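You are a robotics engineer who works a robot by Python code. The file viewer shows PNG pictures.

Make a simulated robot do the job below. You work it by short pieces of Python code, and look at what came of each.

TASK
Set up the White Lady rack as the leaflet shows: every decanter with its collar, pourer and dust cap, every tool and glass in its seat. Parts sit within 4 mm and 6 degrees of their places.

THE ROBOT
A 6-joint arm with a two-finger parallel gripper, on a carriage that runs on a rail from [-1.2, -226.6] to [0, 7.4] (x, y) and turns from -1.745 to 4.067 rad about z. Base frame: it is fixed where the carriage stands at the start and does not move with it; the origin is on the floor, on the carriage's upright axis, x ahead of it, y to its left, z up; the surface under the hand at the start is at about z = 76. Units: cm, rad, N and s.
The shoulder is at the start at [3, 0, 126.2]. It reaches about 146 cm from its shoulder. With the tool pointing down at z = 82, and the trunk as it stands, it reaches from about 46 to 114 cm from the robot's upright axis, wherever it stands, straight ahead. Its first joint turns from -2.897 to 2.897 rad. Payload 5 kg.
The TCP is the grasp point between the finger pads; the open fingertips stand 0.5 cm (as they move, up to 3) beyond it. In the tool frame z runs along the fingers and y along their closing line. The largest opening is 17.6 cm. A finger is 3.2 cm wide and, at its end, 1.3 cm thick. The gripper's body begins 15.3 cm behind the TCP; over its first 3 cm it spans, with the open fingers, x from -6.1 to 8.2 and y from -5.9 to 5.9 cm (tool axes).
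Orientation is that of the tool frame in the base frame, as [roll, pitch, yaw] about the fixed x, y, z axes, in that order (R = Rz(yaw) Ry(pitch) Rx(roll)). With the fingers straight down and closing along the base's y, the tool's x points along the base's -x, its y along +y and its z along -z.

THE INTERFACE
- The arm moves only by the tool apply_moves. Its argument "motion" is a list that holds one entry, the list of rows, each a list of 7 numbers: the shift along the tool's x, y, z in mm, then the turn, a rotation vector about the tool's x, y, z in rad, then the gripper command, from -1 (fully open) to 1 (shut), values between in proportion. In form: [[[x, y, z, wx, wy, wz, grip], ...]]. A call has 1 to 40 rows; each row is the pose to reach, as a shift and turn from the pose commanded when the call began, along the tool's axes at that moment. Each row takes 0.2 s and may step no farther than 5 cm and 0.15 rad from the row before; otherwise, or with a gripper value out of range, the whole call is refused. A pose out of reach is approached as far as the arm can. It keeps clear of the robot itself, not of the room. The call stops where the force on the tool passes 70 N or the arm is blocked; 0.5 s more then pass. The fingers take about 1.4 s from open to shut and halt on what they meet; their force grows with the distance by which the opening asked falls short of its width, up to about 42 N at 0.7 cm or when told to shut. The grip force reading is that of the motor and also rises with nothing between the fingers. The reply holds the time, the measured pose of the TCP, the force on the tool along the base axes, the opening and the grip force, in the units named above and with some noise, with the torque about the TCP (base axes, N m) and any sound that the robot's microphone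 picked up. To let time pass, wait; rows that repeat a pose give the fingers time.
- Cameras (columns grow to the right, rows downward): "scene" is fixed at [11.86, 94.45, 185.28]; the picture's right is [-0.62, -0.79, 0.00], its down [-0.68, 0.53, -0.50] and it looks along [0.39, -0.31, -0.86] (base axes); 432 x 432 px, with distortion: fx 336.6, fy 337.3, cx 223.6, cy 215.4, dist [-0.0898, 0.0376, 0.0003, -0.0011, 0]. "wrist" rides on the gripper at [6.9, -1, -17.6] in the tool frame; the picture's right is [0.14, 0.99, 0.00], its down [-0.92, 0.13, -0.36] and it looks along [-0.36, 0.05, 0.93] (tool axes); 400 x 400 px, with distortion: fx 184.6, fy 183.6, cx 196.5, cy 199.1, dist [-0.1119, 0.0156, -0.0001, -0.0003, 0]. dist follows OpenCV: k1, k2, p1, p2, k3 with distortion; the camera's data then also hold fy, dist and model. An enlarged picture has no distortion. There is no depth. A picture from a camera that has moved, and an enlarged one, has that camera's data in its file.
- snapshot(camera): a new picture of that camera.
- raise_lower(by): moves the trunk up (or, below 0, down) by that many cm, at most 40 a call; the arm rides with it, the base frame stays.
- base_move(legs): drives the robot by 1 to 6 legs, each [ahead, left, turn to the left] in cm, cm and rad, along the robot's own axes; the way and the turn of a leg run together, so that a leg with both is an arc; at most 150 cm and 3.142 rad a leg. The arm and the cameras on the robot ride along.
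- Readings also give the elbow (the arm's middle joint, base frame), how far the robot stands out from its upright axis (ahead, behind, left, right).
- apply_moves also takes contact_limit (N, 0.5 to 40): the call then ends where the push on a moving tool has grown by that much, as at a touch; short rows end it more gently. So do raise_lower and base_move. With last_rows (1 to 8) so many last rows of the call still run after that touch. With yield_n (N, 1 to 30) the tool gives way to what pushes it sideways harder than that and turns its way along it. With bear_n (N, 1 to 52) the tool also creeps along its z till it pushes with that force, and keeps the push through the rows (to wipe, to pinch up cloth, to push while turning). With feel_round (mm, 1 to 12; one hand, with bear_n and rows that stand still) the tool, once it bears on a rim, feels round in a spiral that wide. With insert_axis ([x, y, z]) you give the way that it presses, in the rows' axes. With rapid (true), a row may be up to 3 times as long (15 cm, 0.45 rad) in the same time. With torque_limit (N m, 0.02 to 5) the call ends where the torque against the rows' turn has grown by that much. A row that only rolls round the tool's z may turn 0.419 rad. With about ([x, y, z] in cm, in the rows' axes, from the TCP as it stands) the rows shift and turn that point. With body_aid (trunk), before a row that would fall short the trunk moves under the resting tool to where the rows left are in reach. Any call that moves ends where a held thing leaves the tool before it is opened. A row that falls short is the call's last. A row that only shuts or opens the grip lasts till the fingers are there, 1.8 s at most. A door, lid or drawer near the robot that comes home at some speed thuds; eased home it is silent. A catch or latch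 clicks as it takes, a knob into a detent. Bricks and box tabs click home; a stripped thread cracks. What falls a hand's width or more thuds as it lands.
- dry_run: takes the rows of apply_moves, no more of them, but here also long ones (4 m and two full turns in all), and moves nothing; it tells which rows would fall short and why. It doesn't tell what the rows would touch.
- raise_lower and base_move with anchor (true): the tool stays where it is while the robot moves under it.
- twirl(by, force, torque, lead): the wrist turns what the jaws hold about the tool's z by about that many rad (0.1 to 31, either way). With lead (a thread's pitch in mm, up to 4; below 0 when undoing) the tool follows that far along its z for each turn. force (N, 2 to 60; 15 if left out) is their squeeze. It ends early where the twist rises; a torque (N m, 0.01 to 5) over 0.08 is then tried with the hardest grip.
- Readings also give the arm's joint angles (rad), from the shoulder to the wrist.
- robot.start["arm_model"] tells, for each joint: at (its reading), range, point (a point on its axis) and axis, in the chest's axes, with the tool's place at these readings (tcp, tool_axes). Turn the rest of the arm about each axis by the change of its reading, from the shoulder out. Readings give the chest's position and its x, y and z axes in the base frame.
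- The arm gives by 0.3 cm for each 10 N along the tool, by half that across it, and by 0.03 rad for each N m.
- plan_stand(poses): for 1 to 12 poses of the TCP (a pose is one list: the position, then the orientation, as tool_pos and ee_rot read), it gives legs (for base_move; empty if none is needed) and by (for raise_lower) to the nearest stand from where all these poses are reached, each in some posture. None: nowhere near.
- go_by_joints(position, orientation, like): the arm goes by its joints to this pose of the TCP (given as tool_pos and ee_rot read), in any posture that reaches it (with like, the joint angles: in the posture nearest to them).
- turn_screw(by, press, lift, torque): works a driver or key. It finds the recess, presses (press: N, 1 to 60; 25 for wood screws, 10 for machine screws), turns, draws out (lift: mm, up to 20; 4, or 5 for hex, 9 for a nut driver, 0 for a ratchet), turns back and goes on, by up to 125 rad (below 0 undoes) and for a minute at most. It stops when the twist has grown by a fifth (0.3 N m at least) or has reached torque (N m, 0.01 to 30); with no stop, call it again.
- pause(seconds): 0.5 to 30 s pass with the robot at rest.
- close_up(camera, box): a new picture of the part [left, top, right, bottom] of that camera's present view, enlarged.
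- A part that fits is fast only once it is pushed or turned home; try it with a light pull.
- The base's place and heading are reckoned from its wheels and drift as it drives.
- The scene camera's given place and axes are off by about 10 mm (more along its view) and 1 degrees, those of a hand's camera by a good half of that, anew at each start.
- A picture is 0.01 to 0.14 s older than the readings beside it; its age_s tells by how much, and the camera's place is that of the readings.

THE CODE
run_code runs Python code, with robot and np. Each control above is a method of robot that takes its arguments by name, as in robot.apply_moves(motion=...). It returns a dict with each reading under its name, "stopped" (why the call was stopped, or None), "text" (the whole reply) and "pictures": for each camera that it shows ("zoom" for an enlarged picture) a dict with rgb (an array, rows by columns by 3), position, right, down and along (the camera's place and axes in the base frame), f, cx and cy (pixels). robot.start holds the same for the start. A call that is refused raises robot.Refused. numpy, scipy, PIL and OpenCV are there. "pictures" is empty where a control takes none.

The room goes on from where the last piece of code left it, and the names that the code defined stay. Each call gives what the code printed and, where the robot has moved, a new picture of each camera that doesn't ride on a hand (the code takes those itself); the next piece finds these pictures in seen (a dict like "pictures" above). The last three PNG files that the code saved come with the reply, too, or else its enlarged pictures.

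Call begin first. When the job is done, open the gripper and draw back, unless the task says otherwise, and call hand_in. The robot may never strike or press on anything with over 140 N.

Request:
begin()

```text
The code runs in /workdir/runs/start0.
t: 0.0
tool_pos: [67.16, -13.2, 110.89]
ee_rot: [-3.14, 0.001, 3.141]
wrist_force: [-0.1, -0.3, 0.4]
wrist_torque: [0.0, -0.02, 0.04]
grip_width: 17.61
grip_force: 0.1
joint angles: [0.204, 0.51, 0.0, 2.044, 0.0, 0.588, -0.204]
elbow: [38.04, -7.04, 180.8]
trunk travel left (down, up): [-22.9, 12.1]
robot x, y, heading: [-0.35, -0.03, 0.003]
stands out: [73.6, 24.7, 39.4, 249.7]
chest position: [0.03, 0.0, 126.19]
chest axes: [[1.0, 0.0, 0.0], [0.0, 1.0, 0.0], [0.0, 0.0, 1.0]]
at 0 s; pictures: scene
```

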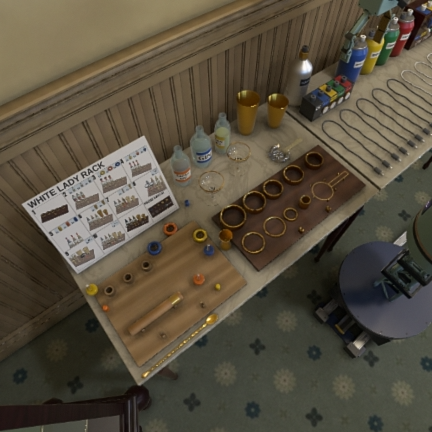

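```python
print(robot.start.keys())
print(robot.start['arm_model'])
print(robot.start['text'])
from PIL import Image
r=robot.close_up(camera='scene',box=[15,125,185,285])
print(r['text'])
for k,v in r['pictures'].items(): print(k,{a:(b.shape if a=='rgb' else b) for a,b in v.items()})
Image.fromarray(r['pictures']['zoom']['rgb']).save('a.png')
r=robot.snapshot(camera='wrist')
for k,v in r['pictures'].items(): print(k,{a:(b.shape if a=='rgb' else b) for a,b in v.items()})
Image.fromarray(r['pictures']['wrist']['rgb']).save('b.png')
```

```text
dict_keys(['stopped', 'text', 't', 'tool_pos', 'ee_rot', 'wrist_force', 'wrist_torque', 'grip_width', 'grip_force', 'joint angles', 'elbow', 'trunk travel left (down, up)', 'robot x, y, heading', 'stands out', 'chest position', 'chest axes', 'pictures', 'arm_model'])
{'at': [0.20385, 0.50929, 0.0, 2.04326, -0.00017, 0.58905, -0.20403], 'range': [[-2.86234, 2.86234], [-1.46608, 2.05949], [0.0, 0.0], [0.03491, 2.56563], [-2.86234, 2.86234], [-2.00713, 2.00713], [-3.00197, 3.00197]], 'point': [[3.0, 0.0, -17.8], [3.0, 0.0, 0.0], [12.31, -1.92, 17.01], [37.86, -7.21, 54.52], [49.72, -9.66, 44.51], [67.12, -13.26, 17.91], [67.12, -13.26, 10.91]], 'axis': [[0.0, 0.0, -1.0], [0.2025, 0.9793, 0.0], [0.0, 0.0, 0.0], [0.2025, 0.9793, 0.0], [0.5441, -0.1125, -0.8315], [0.2025, 0.9793, -0.0001], [0.0001, -0.0001, -1.0]], 'slides': [False, False, False, False, False, False, False], 'tcp': [67.12, -13.26, -15.39], 'tool_axes': [[-1.0, -0.0001, -0.0001], [-0.0001, 1.0, -0.0001], [0.0001, -0.0001, -1.0]]}
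t: 0.0
tool_pos: [67.16, -13.2, 110.89]
ee_rot: [-3.14, 0.001, 3.141]
wrist_force: [-0.1, -0.3, 0.4]
wrist_torque: [0.0, -0.02, 0.04]
grip_width: 17.61
grip_force: 0.1
joint angles: [0.204, 0.51, 0.0, 2.044, 0.0, 0.588, -0.204]
elbow: [38.04, -7.04, 180.8]
trunk travel left (down, up): [-22.9, 12.1]
robot x, y, heading: [-0.35, -0.03, 0.003]
stands out: [73.6, 24.7, 39.4, 249.7]
chest position: [0.03, 0.0, 126.19]
chest axes: [[1.0, 0.0, 0.0], [0.0, 1.0, 0.0], [0.0, 0.0, 1.0]]
2.44 times; it has an f, cx and cy of its own
zoom {'position': array([ 11.86,  94.45, 185.28]), 'right': array([-0.6186, -0.7857,  0.    ]), 'down': array([-0.6792,  0.5348, -0.5026]), 'along': array([ 0.3949, -0.3109, -0.8645]), 'f': 821.1, 'cx': 526.1, 'cy': 242.4, 'age_s': 0.1, 'rgb': (432, 432, 3)}
wrist {'position': array([ 60.02, -14.31, 128.57]), 'right': array([-1.391e-01,  9.903e-01,  6.000e-04]), 'down': array([0.9231, 0.1294, 0.3622]), 'along': array([ 0.3585,  0.051 , -0.9321]), 'f': 184.6, 'cx': 196.5, 'cy': 199.1, 'fy': 183.6, 'dist': array([-1.119e-01,  1.560e-02, -1.000e-04, -3.000e-04,  0.000e+00]), 'model': 'radial', 'age_s': 0.109, 'rgb': (400, 400, 3)}
at 0 s; pictures: a.png, b.png
```

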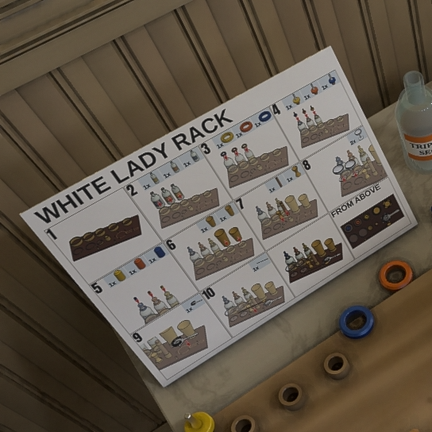

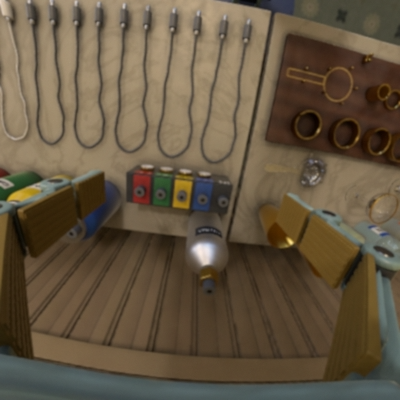

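```python
import cv2
def zoom(cam,box,name=None,scale=2):
    r=robot.close_up(camera=cam,box=list(box))
    p=r['pictures']['zoom']
    if name:
        im=Image.fromarray(p['rgb'])
        im=im.resize((int(im.width*scale),int(im.height*scale)),Image.LANCZOS); im.save(name)
    return p
zoom('scene',[20,160,95,235],'a.png')
zoom('scene',[80,135,155,210],'b.png')
zoom('scene',[105,165,180,240],'c.png')
```

```text
at 0 s; pictures: a.png, b.png, c.png
```

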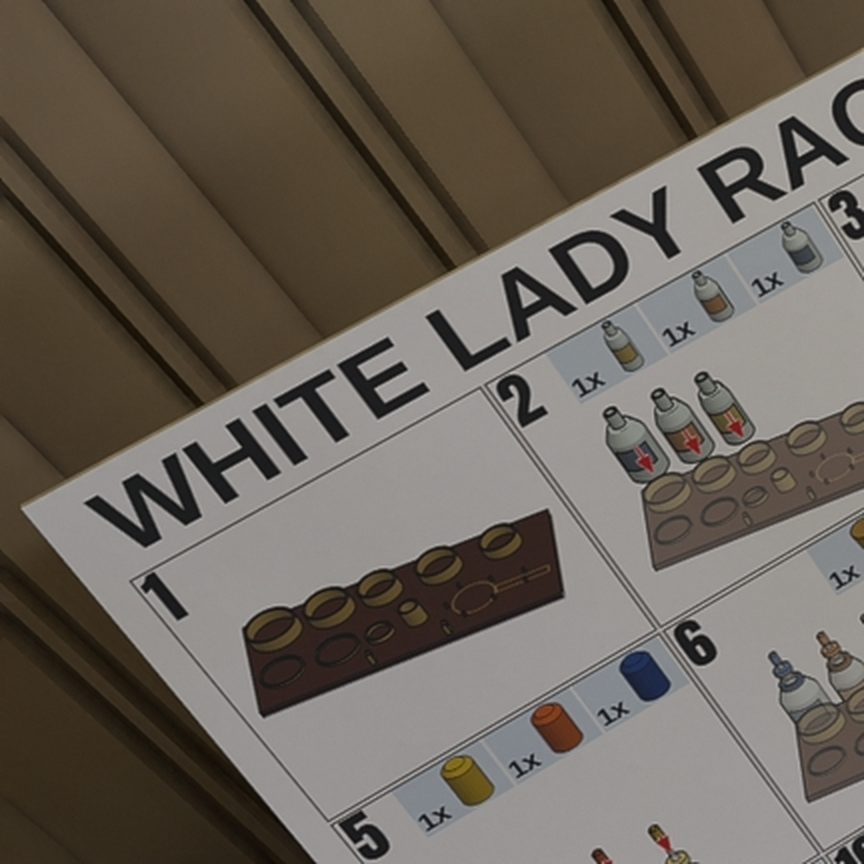

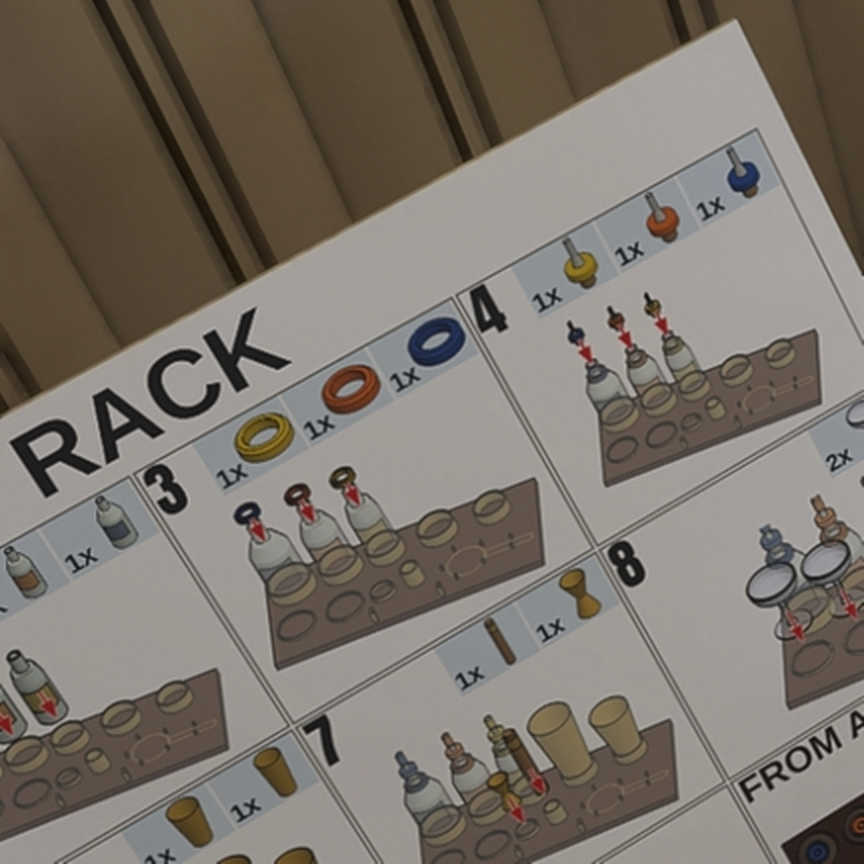

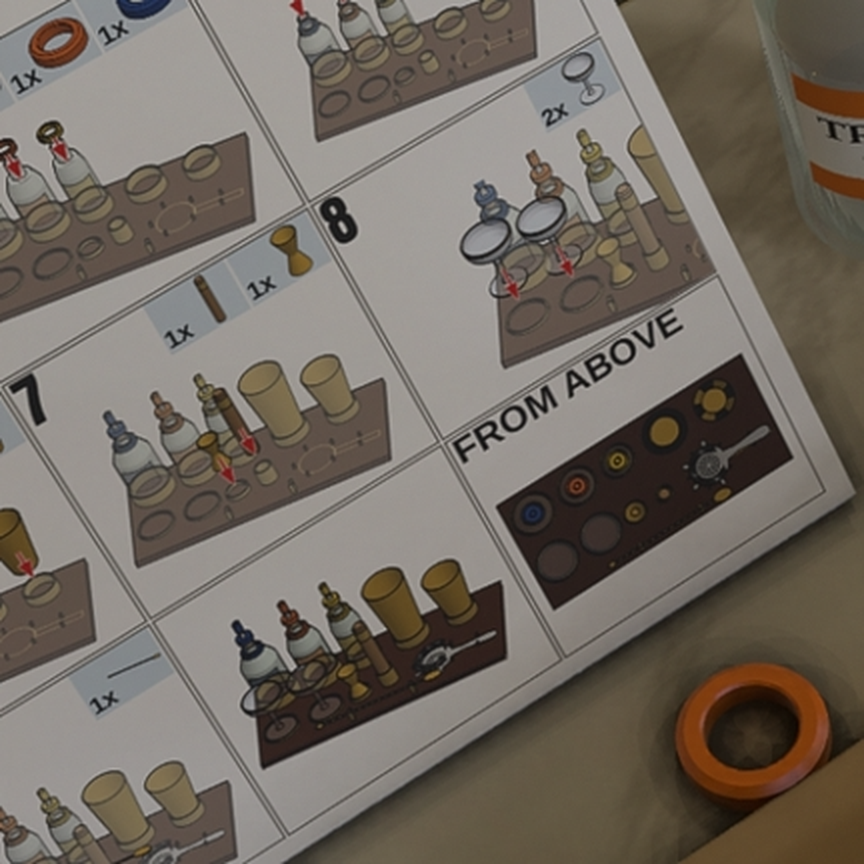

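```python
zoom('scene',[45,185,120,260],'a.png')
zoom('scene',[60,210,135,285],'b.png')
zoom('scene',[70,200,260,390],'c.png')
```

```text
at 0 s; pictures: a.png, b.png, c.png
```

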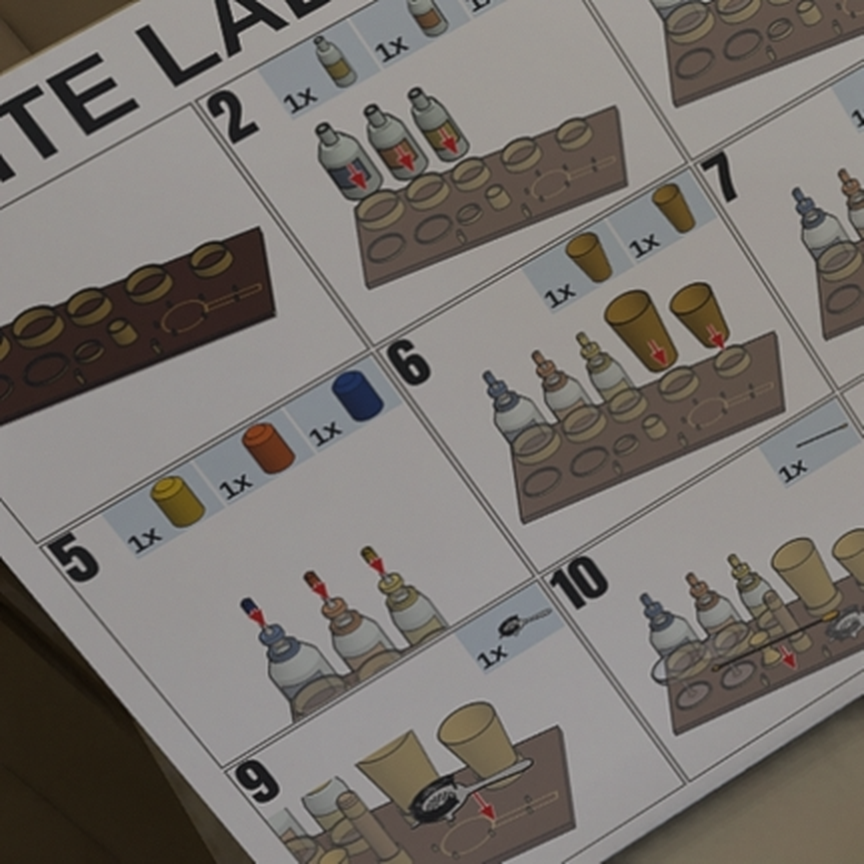

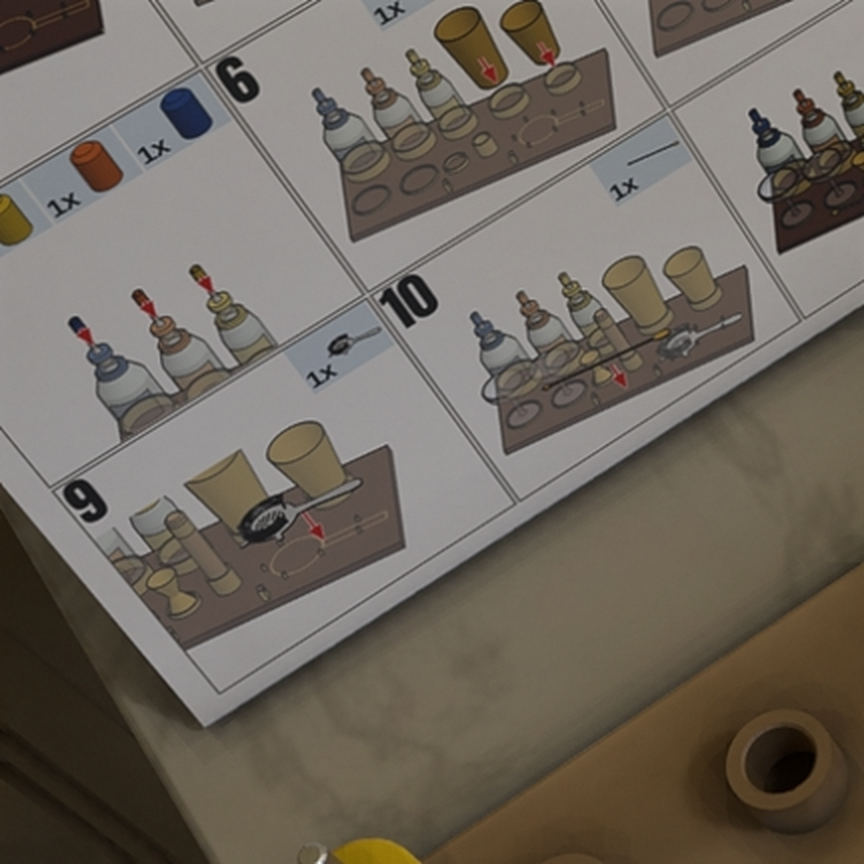

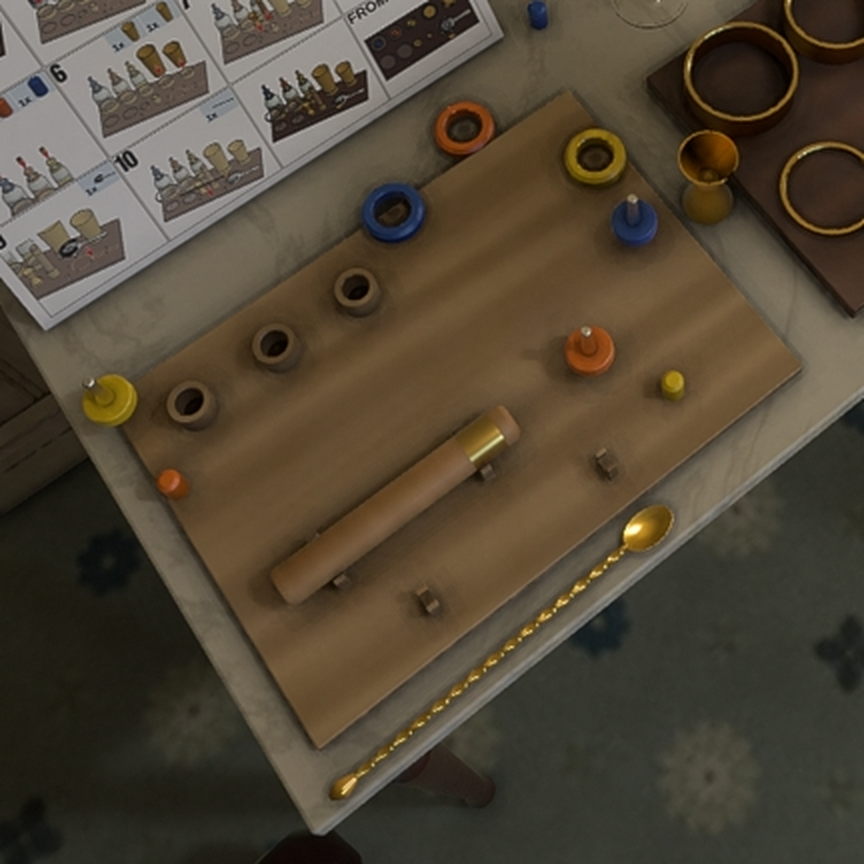

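```python
zoom('scene',[160,80,300,220],'a.png')
zoom('scene',[205,130,375,300],'b.png')
zoom('scene',[130,190,250,310],'c.png')
```

```text
at 0 s; pictures: a.png, b.png, c.png
```

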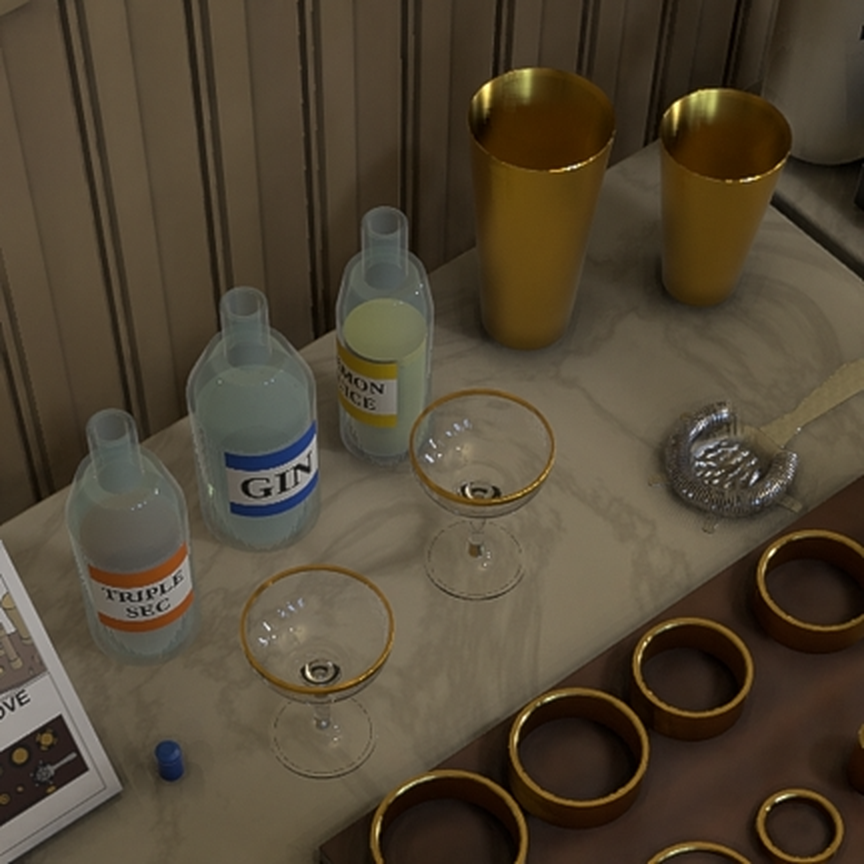

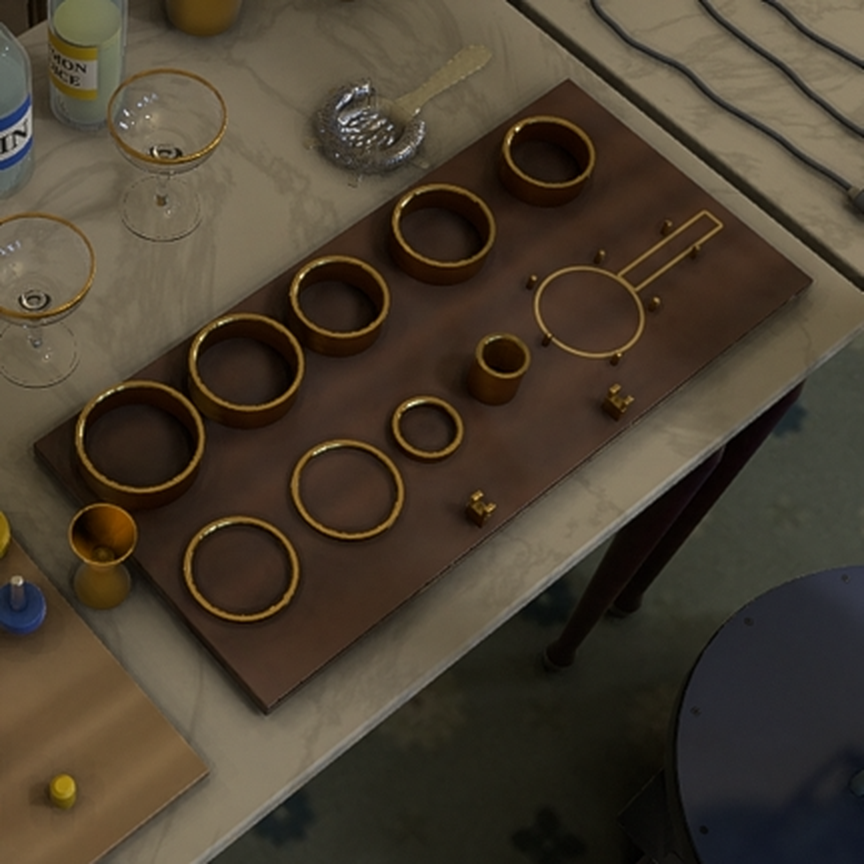

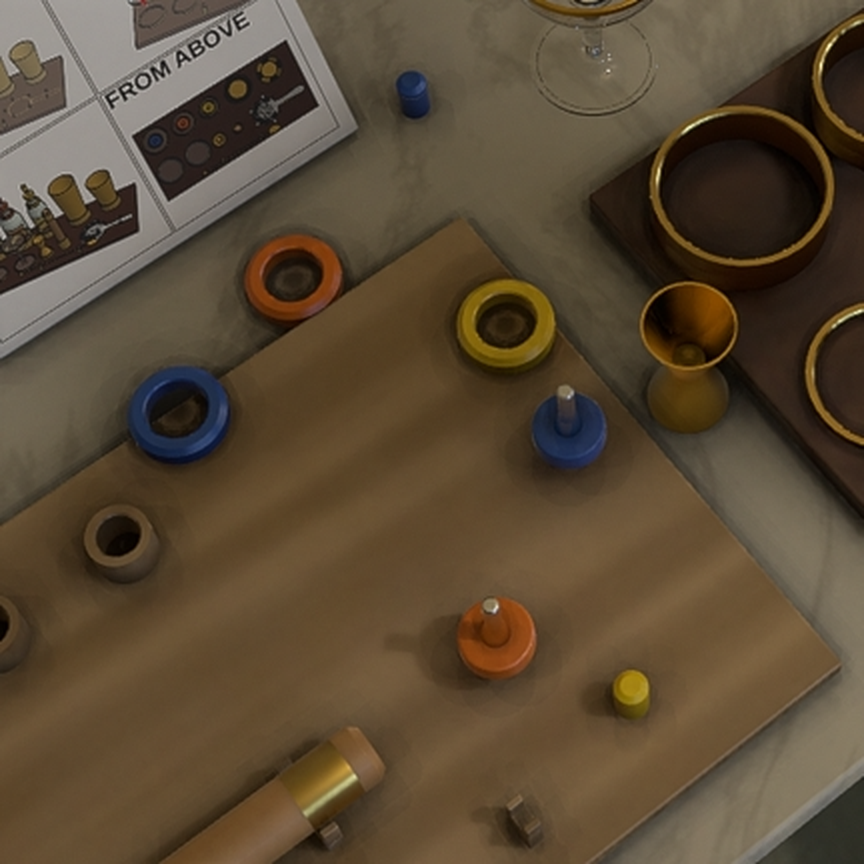

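```python
import time
from scipy.spatial.transform import Rotation as Rot
np.set_printoptions(precision=2,suppress=True,linewidth=160)
def ray(p,u,v):
    fx=p['f']; fy=p.get('fy',fx)
    if 'dist' in p and p['dist'] is not None:
        K=np.array([[fx,0,p['cx']],[0,fy,p['cy']],[0,0,1.]])
        xy=cv2.undistortPointsIter(np.array([[[u,v]]],float),K,np.array(p['dist'],float),None,None,(3,100,1e-10))[0,0]
    else: xy=np.array([(u-p['cx'])/fx,(v-p['cy'])/fy])
    d=np.array(p['right'])*xy[0]+np.array(p['down'])*xy[1]+np.array(p['along'])
    return np.array(p['position'],float),d/np.linalg.norm(d)
def onz(p,u,v,z):
    o,d=ray(p,u,v); return o+d*(z-o[2])/d[2]
S0=robot.start['pictures']['scene']
print({a:b for a,b in S0.items() if a!='rgb'})
pts={'table front left':(140,384),'table front right':(381,188),'table back right':(288,111),'rack FL':(258,271),'rack FR':(365,186),'rack BL':(212,218),'rack BR':(317,146),
'tsec':(183,183),'gin':(202,164),'lemon':(222,151),'tinL':(245,131),'tinS':(274,124),'coupe1':(212,199),'coupe2':(237,171),'strainer':(279,154),'jigger':(226,246),'spoonbowl':(212,317),'spoonend':(145,374),
'ypourer':(92,291),'ocap':(105,308),'bcap':(188,204),'leafBL':(77,274),'leafBR':(180,208),'muddlerA':(130,332),'muddlerB':(181,296)}
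for k,(u,v) in pts.items(): print(k,onz(S0,u,v,76))
```

```text
{'position': array([ 11.86,  94.45, 185.28]), 'right': array([-0.62, -0.79,  0.  ]), 'down': array([-0.68,  0.53, -0.5 ]), 'along': array([ 0.39, -0.31, -0.86]), 'f': 336.6, 'cx': 223.6, 'cy': 215.4, 'fy': 337.3, 'dist': array([-0.09,  0.04,  0.  , -0.  ,  0.  ]), 'model': 'radial', 'age_s': 0.1}
table front left [ 31.75 110.31  76.  ]
table front right [32.56 -2.56 76.  ]
table back right [87.26 -3.05 76.  ]
rack FL [37.13 59.5  76.  ]
rack FR [37.28  1.93 76.  ]
rack BL [63.58 59.25 76.  ]
rack BR [64.    2.01 76.  ]
tsec [83.5  58.64 76.  ]
gin [86.56 46.99 76.  ]
lemon [86.96 36.18 76.  ]
tinL [89.8  21.02 76.  ]
tinS [85.07  7.89 76.  ]
coupe1 [70.3  54.15 76.  ]
coupe2 [74.81 37.94 76.  ]
strainer [70.83 18.2  76.  ]
jigger [51.34 62.28 76.  ]
spoonbowl [34.44 81.41 76.  ]
spoonend [ 33.19 107.64  76.  ]
ypourer [ 66.1  108.17  76.  ]
ocap [ 58.28 107.44  76.  ]
bcap [74.19 62.75 76.  ]
leafBL [ 74.78 109.54  76.  ]
leafBR [74.61 66.18 76.  ]
muddlerA [ 46.61 104.82  76.  ]
muddlerB [46.28 85.31 76.  ]
at 0 s; pictures: none, as the robot has not moved
```

```python
def RM(rpy): return Rot.from_euler('xyz',rpy).as_matrix()
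def RPY(R): return Rot.from_matrix(R).as_euler('xyz')
def Rz(a): return Rot.from_rotvec([0,0,a]).as_matrix()
def Rv(v): return Rot.from_rotvec(v).as_matrix()
RD=np.array([[-1,0,0],[0,1,0],[0,0,-1.]])
def down(yaw_deg): return Rz(np.radians(yaw_deg))@RD
r=robot.snapshot(camera='wrist'); print(r.keys()); print(r['text'])
L=[]
for i in range(5):
    r=robot.pause(seconds=0.5); L.append(list(r['tool_pos'])+list(r['ee_rot'])+list(r['joint angles'])); 
print(r['text']); print(r.keys())
with np.printoptions(precision=4): print(np.array(L))
for P in [(64,107.5,80),(57,107,79),(45,10,80),(40,35,82),(46,95,80)]:
    try:
        q=robot.plan_stand(poses=[list(P)+list(RPY(RD))]); print(P,q['text'])
    except Exception as e: print(e)
```

```text
dict_keys(['stopped', 'text', 'taken', 'pictures'])
taken
t: 2.5
tool_pos: [67.16, -13.2, 110.89]
ee_rot: [-3.14, 0.001, 3.141]
wrist_force: [0.1, 0.6, 0.8]
mean force: [0.33, -0.34, 0.09]
wrist_torque: [-0.01, -0.01, -0.02]
grip_width: 17.61
grip_force: 0.1
joint angles: [0.204, 0.51, 0.0, 2.044, 0.0, 0.588, -0.204]
elbow: [38.04, -7.04, 180.8]
trunk travel left (down, up): [-22.9, 12.1]
robot x, y, heading: [-0.35, -0.03, 0.003]
stands out: [73.6, 24.7, 39.4, 249.7]
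chest position: [0.03, 0.0, 126.19]
chest axes: [[1.0, 0.0, 0.0], [0.0, 1.0, 0.0], [0.0, 0.0, 1.0]]
dict_keys(['stopped', 'text', 't', 'tool_pos', 'ee_rot', 'wrist_force', 'mean force', 'wrist_torque', 'grip_width', 'grip_force', 'joint angles', 'elbow', 'trunk travel left (down, up)', 'robot x, y, heading', 'stands out', 'chest position', 'chest axes', 'pictures'])
[[ 67.17  -13.2   110.89   -3.14    0.001   3.141   0.204   0.51    0.      2.044   0.      0.588  -0.204]
 [ 67.16  -13.2   110.89   -3.14    0.001   3.141   0.204   0.51    0.      2.044   0.      0.588  -0.204]
 [ 67.16  -13.2   110.89   -3.14    0.001   3.141   0.204   0.51    0.      2.044   0.      0.588  -0.204]
 [ 67.16  -13.2   110.89   -3.14    0.001   3.141   0.204   0.51    0.      2.044   0.      0.588  -0.204]
 [ 67.16  -13.2   110.89   -3.14    0.001   3.141   0.204   0.51    0.      2.044   0.      0.588  -0.204]]
(64, 107.5, 80) legs: None
by: None
(57, 107, 79) legs: None
by: None
(45, 10, 80) legs: []
by: 0.0
(40, 35, 82) legs: []
by: 0.0
(46, 95, 80) legs: [[0.04, 7.02, 0.0]]
by: 0.0
at 3 s; pictures: scene
```

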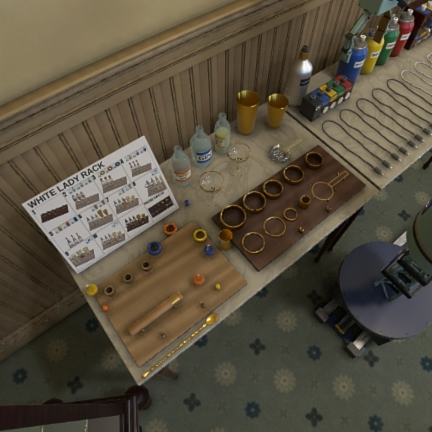

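```python
ST={'r':r,'grip':-1.0}
def upd(r):
    if 'tool_pos' in r: ST['r']=r
    return r
def cur():
    r=ST['r']; return np.array(r['tool_pos'],float),RM(r['ee_rot'])
def g_of(w): return float(np.clip(1-2*w/17.6,-1,1))
def brief(r=None):
    r=r or ST['r']
    print('t',r['t'],'pos',np.array(r['tool_pos']),'rpy',np.round(np.degrees(r['ee_rot']),1),'F',r['wrist_force'],'meanF',r.get('mean force'),'Tq',r['wrist_torque'],'w',r['grip_width'],'gf',r['grip_force'],'stop',r['stopped'],'snd',{k:v for k,v in r.items() if 'sound' in k or 'heard' in k})
def rows_to(pos,R,grip,v=3.0,w=0.1,ease=True,p0=None,R0=None):
    if p0 is None: p0,R0=cur()
    dp=R0.T@(np.array(pos,float)-p0); dr=Rot.from_matrix(R0.T@R).as_rotvec()
    k=1.5 if ease else 1
    n=int(max(1,np.ceil(k*np.linalg.norm(dp)/v),np.ceil(k*np.linalg.norm(dr)/w)))
    rows=[]
    for i in range(1,n+1):
        s=i/n
        if ease: s=3*s*s-2*s**3
        rows.append([float(x) for x in list(dp*10*s)+list(dr*s)]+[float(grip)])
    return rows
def move(pos=None,R=None,width=None,v=4.0,w=0.13,ease=True,fix=0,quiet=True,**kw):
    p0,R0=cur()
    pos=p0 if pos is None else np.array(pos,float); R=R0 if R is None else R
    if width is not None: ST['grip']=g_of(width)
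    while True:
        rows=rows_to(pos,R,ST['grip'],v,w,ease)
        last=len(rows)<=40
        if not last:
            p0,R0=cur(); f=38/len(rows)
            rows=rows_to(p0+(pos-p0)*f,R0@Rv(Rot.from_matrix(R0.T@R).as_rotvec()*f),ST['grip'],v,w,ease)[:40]
        r=upd(robot.apply_moves(motion=[rows],**kw))
        if r['stopped']:
            print('STOPPED:',r['stopped']); brief(); return r
        if last: break
    for i in range(fix):
        p,Rc=cur()
        if np.linalg.norm(p-pos)<0.025 and np.linalg.norm(Rot.from_matrix(Rc.T@R).as_rotvec())<0.0025: break
        if np.linalg.norm(p-pos)>1: break
        rows=rows_to(pos,R,ST['grip'],4,0.13,False); rows=rows+[rows[-1]]
        r=upd(robot.apply_moves(motion=[rows]))
    p,Rc=cur()
    e=np.linalg.norm(p-pos); ea=np.linalg.norm(Rot.from_matrix(Rc.T@R).as_rotvec())
    if e>0.3 or ea>0.02: print('short by',e,ea, r['text'][-200:])
    if not quiet: brief()
    return r
def grip(width,n=2):
    ST['grip']=g_of(width)
    r=upd(robot.apply_moves(motion=[[[0,0,0,0,0,0,ST['grip']]]*n])); return r
def dry(pos,R):
    rows=rows_to(pos,R,ST['grip'],v=12,w=0.4,ease=False)
    return robot.dry_run(motion=[rows])['text']
move((62,-10,118),RD,quiet=False)
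r=upd(robot.base_move(legs=[[0,7.4,0],[0,0,0.7]])); print(r['text'])
```

```text
t 3.8 pos [ 61.89  -9.79 117.92] rpy [-179.7    0.2  179.9] F [-0.4, -0.7, -0.6] meanF None Tq [-0.02, 0.07, 0.01] w 17.61 gf 0.0 stop None snd {}
t: 6.9
tool_pos: [53.84, 39.39, 117.95]
ee_rot: [-3.14, -0.001, -2.442]
wrist_force: [-0.2, 1.0, 0.5]
wrist_torque: [0.01, 0.03, -0.01]
grip_width: 17.61
grip_force: 0.0
joint angles: [0.166, 0.361, 0.0, 2.114, -0.002, 0.667, -0.166]
elbow: [25.74, 22.66, 185.64]
trunk travel left (down, up): [-22.9, 12.1]
robot x, y, heading: [-0.09, 7.04, 0.699]
stands out: [68.4, 176.7, 39.4, 204.0]
chest position: [0.0, 6.99, 126.27]
chest axes: [[0.7643, 0.6449, -0.0001], [-0.6449, 0.7643, 0.0001], [0.0002, 0.0, 1.0]]
at 7 s; pictures: scene
```

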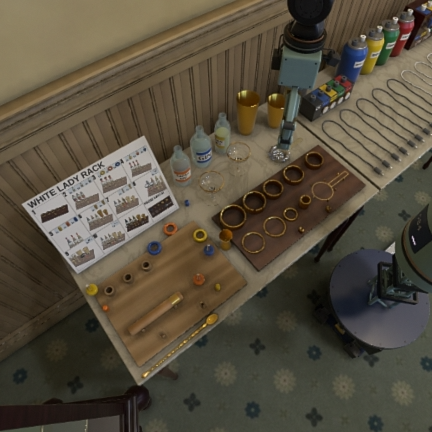

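```python
def settle(t=0.5): return upd(robot.pause(seconds=t))
_move=move
def move(pos=None,R=None,width=None,v=4.0,w=0.13,ease=True,fix=0,quiet=True,**kw):
    p0,R0=cur()
    pos=p0 if pos is None else np.array(pos,float); R=R0 if R is None else R
    if width is not None: ST['grip']=g_of(width)
    while True:
        rows=rows_to(pos,R,ST['grip'],v,w,ease)
        last=len(rows)<=39
        if not last:
            p0,R0=cur(); f=36/len(rows)
            rows=rows_to(p0+(pos-p0)*f,R0@Rv(Rot.from_matrix(R0.T@R).as_rotvec()*f),ST['grip'],v,w,ease)[:39]
        r=upd(robot.apply_moves(motion=[rows],**kw))
        if r['stopped']:
            print('STOPPED:',r['stopped']); brief(); ST['stop']=r['stopped']; settle(); return r
        settle()
        if last: break
    ST['stop']=None
    for i in range(fix):
        p,Rc=cur()
        if np.linalg.norm(p-pos)<0.025 and np.linalg.norm(Rot.from_matrix(Rc.T@R).as_rotvec())<0.0025: break
        if np.linalg.norm(p-pos)>1: break
        rows=rows_to(pos,R,ST['grip'],4,0.13,False)
        r=upd(robot.apply_moves(motion=[rows])); settle()
    p,Rc=cur()
    e=np.linalg.norm(p-pos); ea=np.linalg.norm(Rot.from_matrix(Rc.T@R).as_rotvec())
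    if e>0.3 or ea>0.02: print('short by',e,ea, r['text'][-200:])
    if not quiet: brief()
    return r
move((54,35,108),down(0),quiet=False)
p=zoom('wrist',[100,50,200,150]); print({a:(b.shape if a=='rgb' else b) for a,b in p.items()})
p=zoom('wrist',[0,0,100,100]); print({a:(b.shape if a=='rgb' else b) for a,b in p.items()})
p=zoom('wrist',[150,150,216,216]); print({a:(b.shape if a=='rgb' else b) for a,b in p.items()})
t0=time.time()
p=zoom('wrist',[0,0,400,400],'a.png'); print({a:(b.shape if a=='rgb' else b) for a,b in p.items()},time.time()-t0)
r=robot.snapshot(camera='wrist'); Image.fromarray(r['pictures']['wrist']['rgb']).resize((800,800),Image.LANCZOS).save('b.png')
print({a:(b.shape if a=='rgb' else b) for a,b in r['pictures']['wrist'].items()})
```

```text
t 9.6 pos [ 53.92  34.97 108.1 ] rpy [ 179.8   -0.3 -179.9] F [0.7, -0.8, 0.2] meanF [0.1, -0.02, 0.01] Tq [0.01, 0.06, -0.01] w 17.61 gf 0.1 stop None snd {}
{'position': array([ 46.84,  33.86, 125.7 ]), 'right': array([-0.14,  0.99,  0.01]), 'down': array([0.92, 0.13, 0.36]), 'along': array([ 0.36,  0.06, -0.93]), 'f': 622.4, 'cx': 376.0, 'cy': 567.6, 'age_s': 0.111, 'rgb': (400, 400, 3)}
{'position': array([ 46.84,  33.86, 125.7 ]), 'right': array([-0.14,  0.99,  0.01]), 'down': array([0.92, 0.13, 0.36]), 'along': array([ 0.36,  0.06, -0.93]), 'f': 514.6, 'cx': 685.5, 'cy': 697.1, 'age_s': 0.111, 'rgb': (400, 400, 3)}
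{'position': array([ 46.84,  33.86, 125.7 ]), 'right': array([-0.14,  0.99,  0.01]), 'down': array([0.92, 0.13, 0.36]), 'along': array([ 0.36,  0.06, -0.93]), 'f': 1098.1, 'cx': 281.8, 'cy': 298.2, 'age_s': 0.111, 'rgb': (400, 400, 3)}
{'position': array([ 46.84,  33.86, 125.7 ]), 'right': array([-0.14,  0.99,  0.01]), 'down': array([0.92, 0.13, 0.36]), 'along': array([ 0.36,  0.06, -0.93]), 'f': 146.7, 'cx': 196.1, 'cy': 198.9, 'age_s': 0.111, 'rgb': (400, 400, 3)} 0.8918068408966064
{'position': array([ 46.84,  33.86, 125.7 ]), 'right': array([-0.14,  0.99,  0.01]), 'down': array([0.92, 0.13, 0.36]), 'along': array([ 0.36,  0.06, -0.93]), 'f': 184.6, 'cx': 196.5, 'cy': 199.1, 'fy': 183.6, 'dist': array([-0.11,  0.02, -0.  , -0.  ,  0.  ]), 'model': 'radial', 'age_s': 0.111, 'rgb': (400, 400, 3)}
at 10 s; pictures: scene, a.png, b.png
```

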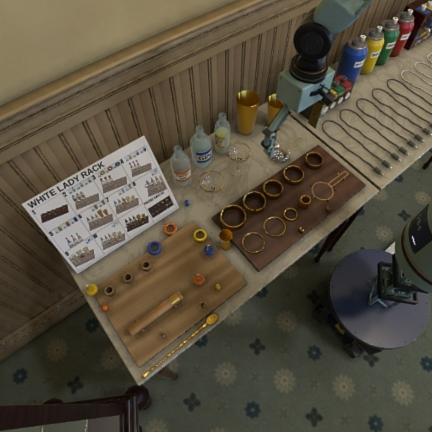

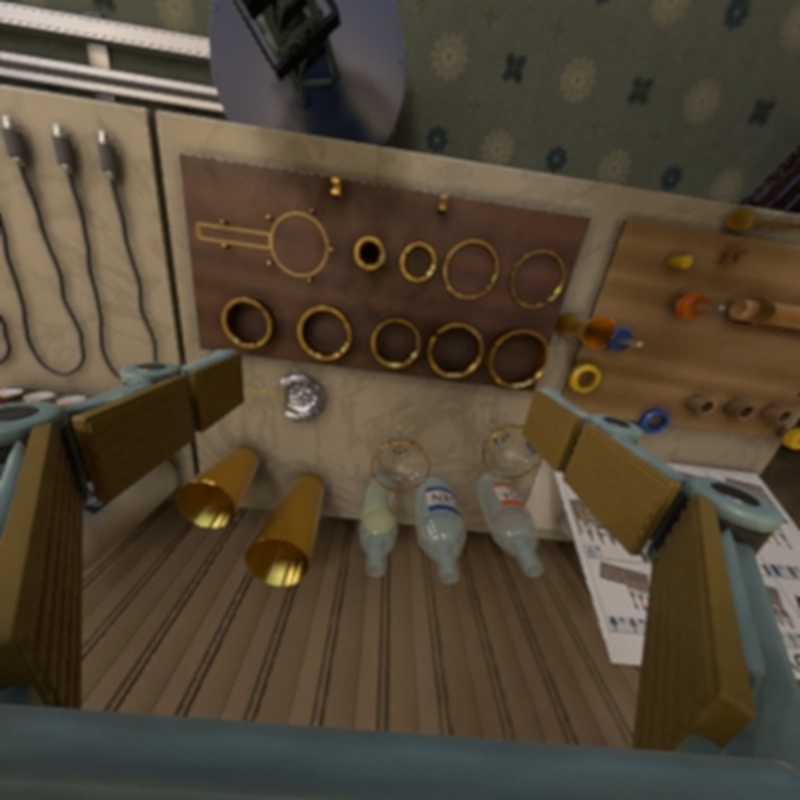

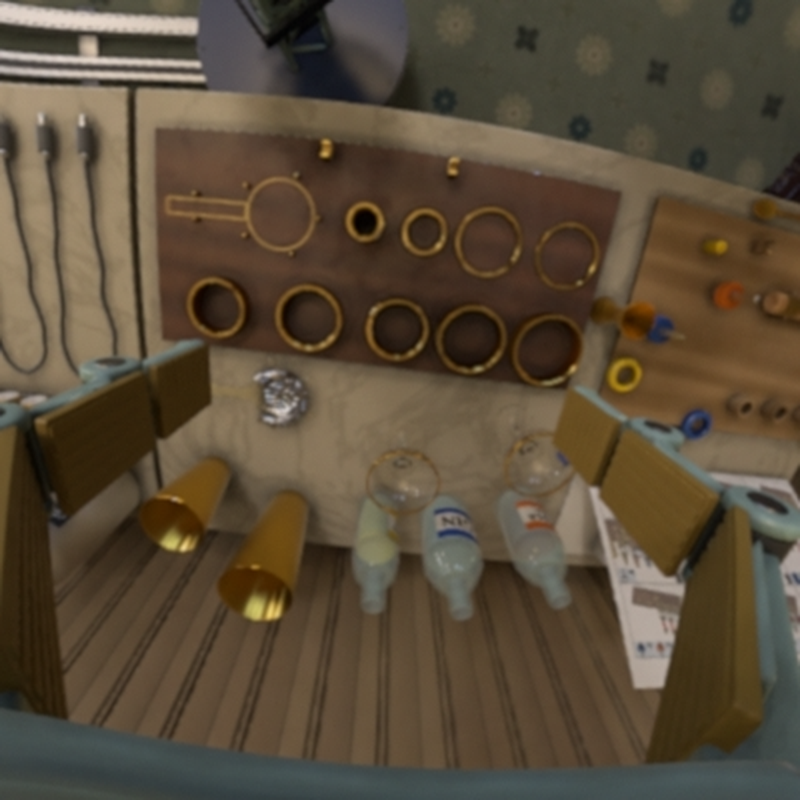

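```python
VIEWS={}
def mosaic(cam='wrist',box=(0,0,400,400),n=3,f=None,name=None,key=None,m=None):
    l,t,rr,b=box; m=m or n
    w=(rr-l)/n; h=(b-t)/m
    tiles=[]
    W=400 if cam=='wrist' else 432
    for i in range(n):
        for j in range(m):
            bx=[max(0,l+i*w-2),max(0,t+j*h-2),min(W,l+(i+1)*w+2),min(W,t+(j+1)*h+2)]
            tiles.append(zoom(cam,[int(round(x)) for x in bx]))
    if f is None: f=max(tl['f'] for tl in tiles)
    x0=min((0-tl['cx'])/tl['f'] for tl in tiles); x1=max((tl['rgb'].shape[1]-1-tl['cx'])/tl['f'] for tl in tiles)
    y0=min((0-tl['cy'])/tl['f'] for tl in tiles); y1=max((tl['rgb'].shape[0]-1-tl['cy'])/tl['f'] for tl in tiles)
    cx=-x0*f; cy=-y0*f; Wd=int((x1-x0)*f)+1; Hd=int((y1-y0)*f)+1
    acc=np.zeros((Hd,Wd,3)); ws=np.zeros((Hd,Wd))
    for tl in tiles:
        s=f/tl['f']; M=np.array([[s,0,cx-s*tl['cx']],[0,s,cy-s*tl['cy']]])
        hh,ww=tl['rgb'].shape[:2]
        yy,xx=np.mgrid[:hh,:ww]; wt=np.minimum(np.minimum(xx,ww-1-xx),np.minimum(yy,hh-1-yy)).astype(np.float32); wt=np.clip(wt,0,40)**2*tl['f']**4/1e10
        im=cv2.warpAffine(tl['rgb'],M,(Wd,Hd),flags=cv2.INTER_CUBIC,borderMode=cv2.BORDER_REPLICATE); wt=cv2.warpAffine(wt.astype(np.float32),M,(Wd,Hd))
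        acc+=im*wt[...,None]; ws+=wt
    img=(acc/np.maximum(ws,1e-9)[...,None]).clip(0,255).astype(np.uint8)
    P={k:np.array(tiles[0][k],float) for k in('position','right','down','along')}
    P.update(f=f,cx=cx,cy=cy,rgb=img,cam=cam); P['tp'],P['tR']=cur()
    if name: Image.fromarray(img).save(name)
    if key: VIEWS[key]=P
    return P
P=mosaic(box=(50,20,350,320),n=3,name='a.png',key='c0'); print(P['rgb'].shape,P['f'])
tp,tR=cur()
with np.printoptions(precision=4): print(tR.T@(P['position']-tp), tR.T@np.array([P['right'],P['down'],P['along']]).T)
```

```text
(1368, 1401, 3) 686.0
[  7.1697  -1.0356 -17.5682] [[ 0.1401 -0.9224 -0.3598]
 [ 0.9901  0.1302  0.0518]
 [-0.0008 -0.3636  0.9315]]
at 10 s; pictures: a.png
```

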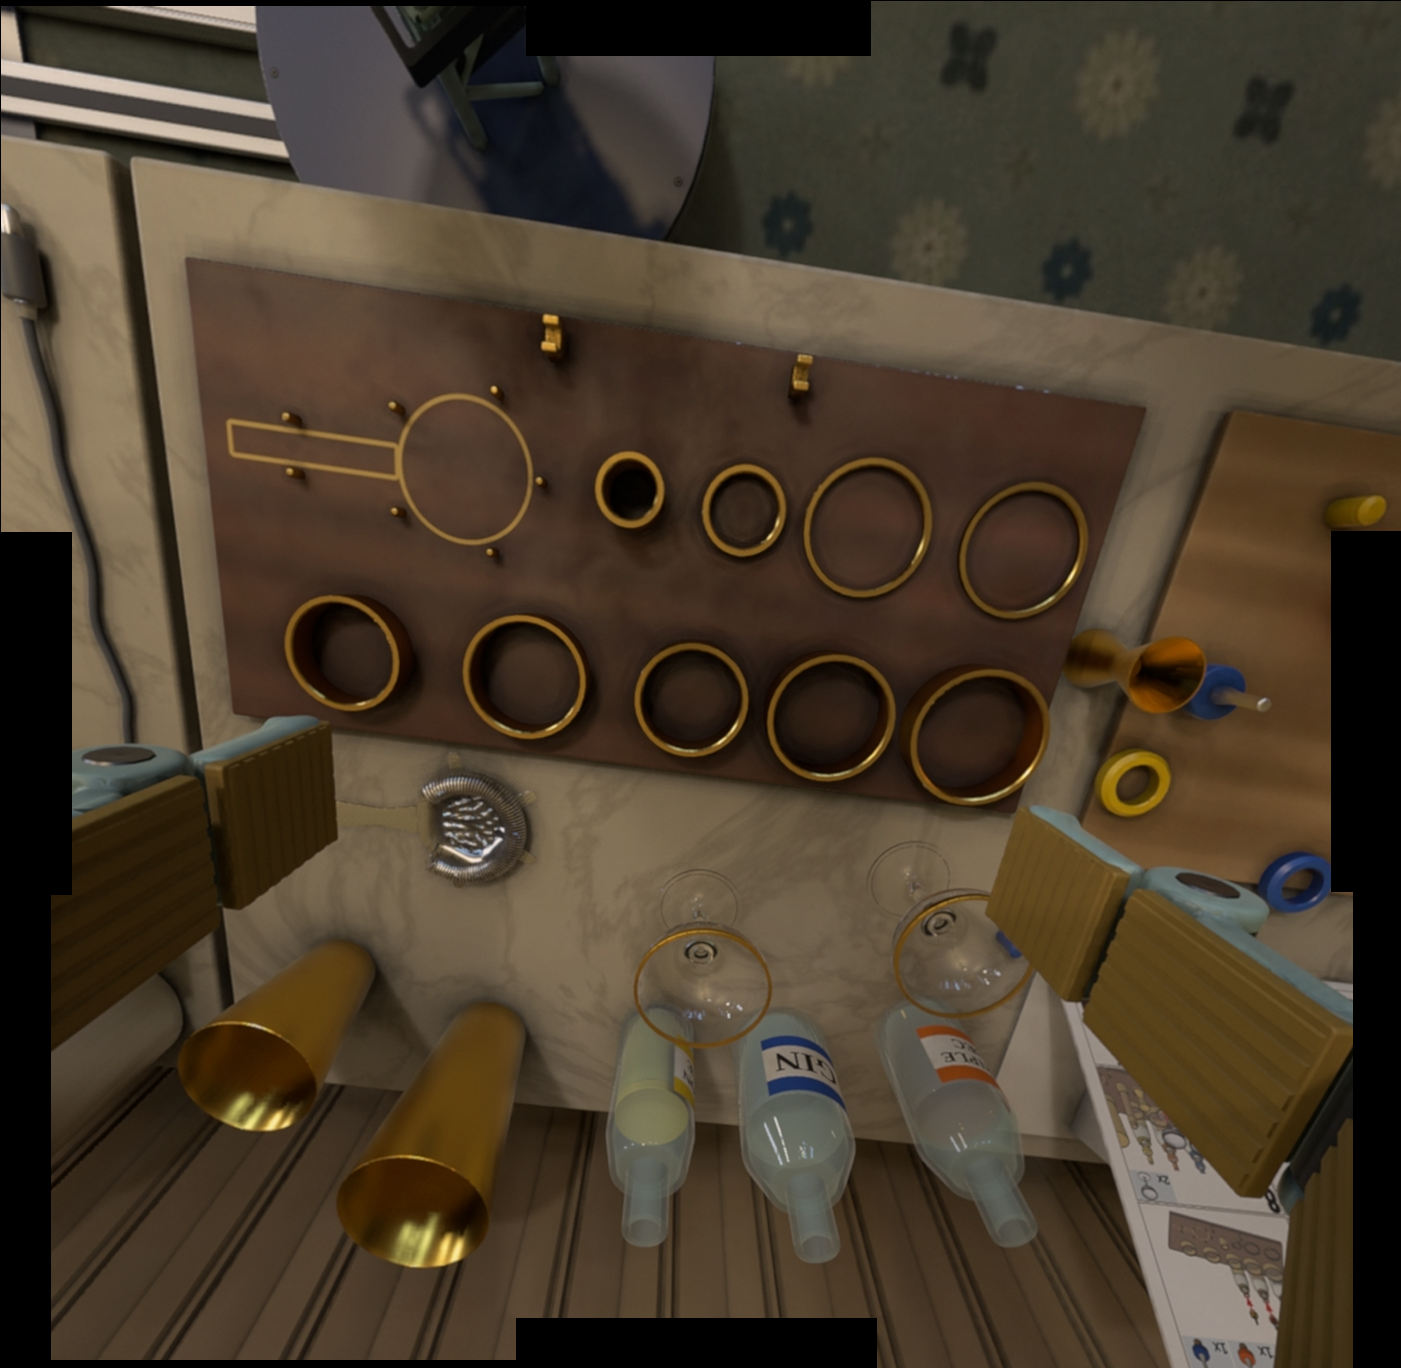

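```python
def tilt(yaw,ax=0,ay=0): return down(yaw)@Rv(np.radians([ax,ay,0]))
plan=[('c1',(55,42,104),down(70)),('c2',(52,45,110),down(150)),('c3',(58,55,106),tilt(100,15,15)),('c4',(62,62,104),tilt(20,-15,-10)),('c5',(55,25,104),down(-80)),('c6',(66,35,116),tilt(-30,10,20))]
for k,p,R in plan:
    move(p,R); brief()
    if ST['stop']: break
    mosaic(box=(60,30,340,300),n=3,key=k,f=700,name=k+'.png')
```

```text
t 13.3 pos [ 54.95  42.02 103.95] rpy [-179.5    0.3 -110. ] F [0.0, 0.0, -0.6] meanF [-0.03, -0.11, -0.16] Tq [-0.02, 0.0, 0.03] w 17.61 gf 0.0 stop None snd {}
t 17.6 pos [ 52.19  45.07 109.97] rpy [179.7  -0.1 -30. ] F [-1.1, 0.6, 0.2] meanF [0.19, 0.06, -0.1] Tq [0.0, 0.02, 0.02] w 17.61 gf 0.0 stop None snd {}
t 20.6 pos [ 58.02  54.85 105.85] rpy [-164.7  -14.8  -82. ] F [0.5, 0.6, 0.5] meanF [0.26, 0.1, -0.18] Tq [-0.01, -0.02, -0.01] w 17.61 gf 0.0 stop None snd {}
t 25.1 pos [ 62.05  62.13 104.05] rpy [ 164.9    9.7 -161.4] F [0.0, -0.2, -0.3] meanF [-0.22, 0.29, 0.15] Tq [0.01, -0.05, 0.04] w 17.61 gf 0.0 stop None snd {}
t 30.1 pos [ 55.    24.97 103.94] rpy [-179.8   -0.1  100.3] F [0.0, -0.4, -0.5] meanF [-0.04, -0.48, 0.44] Tq [0.0, 0.0, 0.0] w 17.61 gf 0.0 stop None snd {}
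t 33.2 pos [ 65.92  34.83 116.09] rpy [-170.1  -19.9  148.2] F [-0.5, 0.6, -0.4] meanF [0.06, 0.37, 0.11] Tq [0.02, 0.03, 0.0] w 17.61 gf 0.0 stop None snd {}
at 33 s; pictures: scene, c4.png, c5.png, c6.png
```

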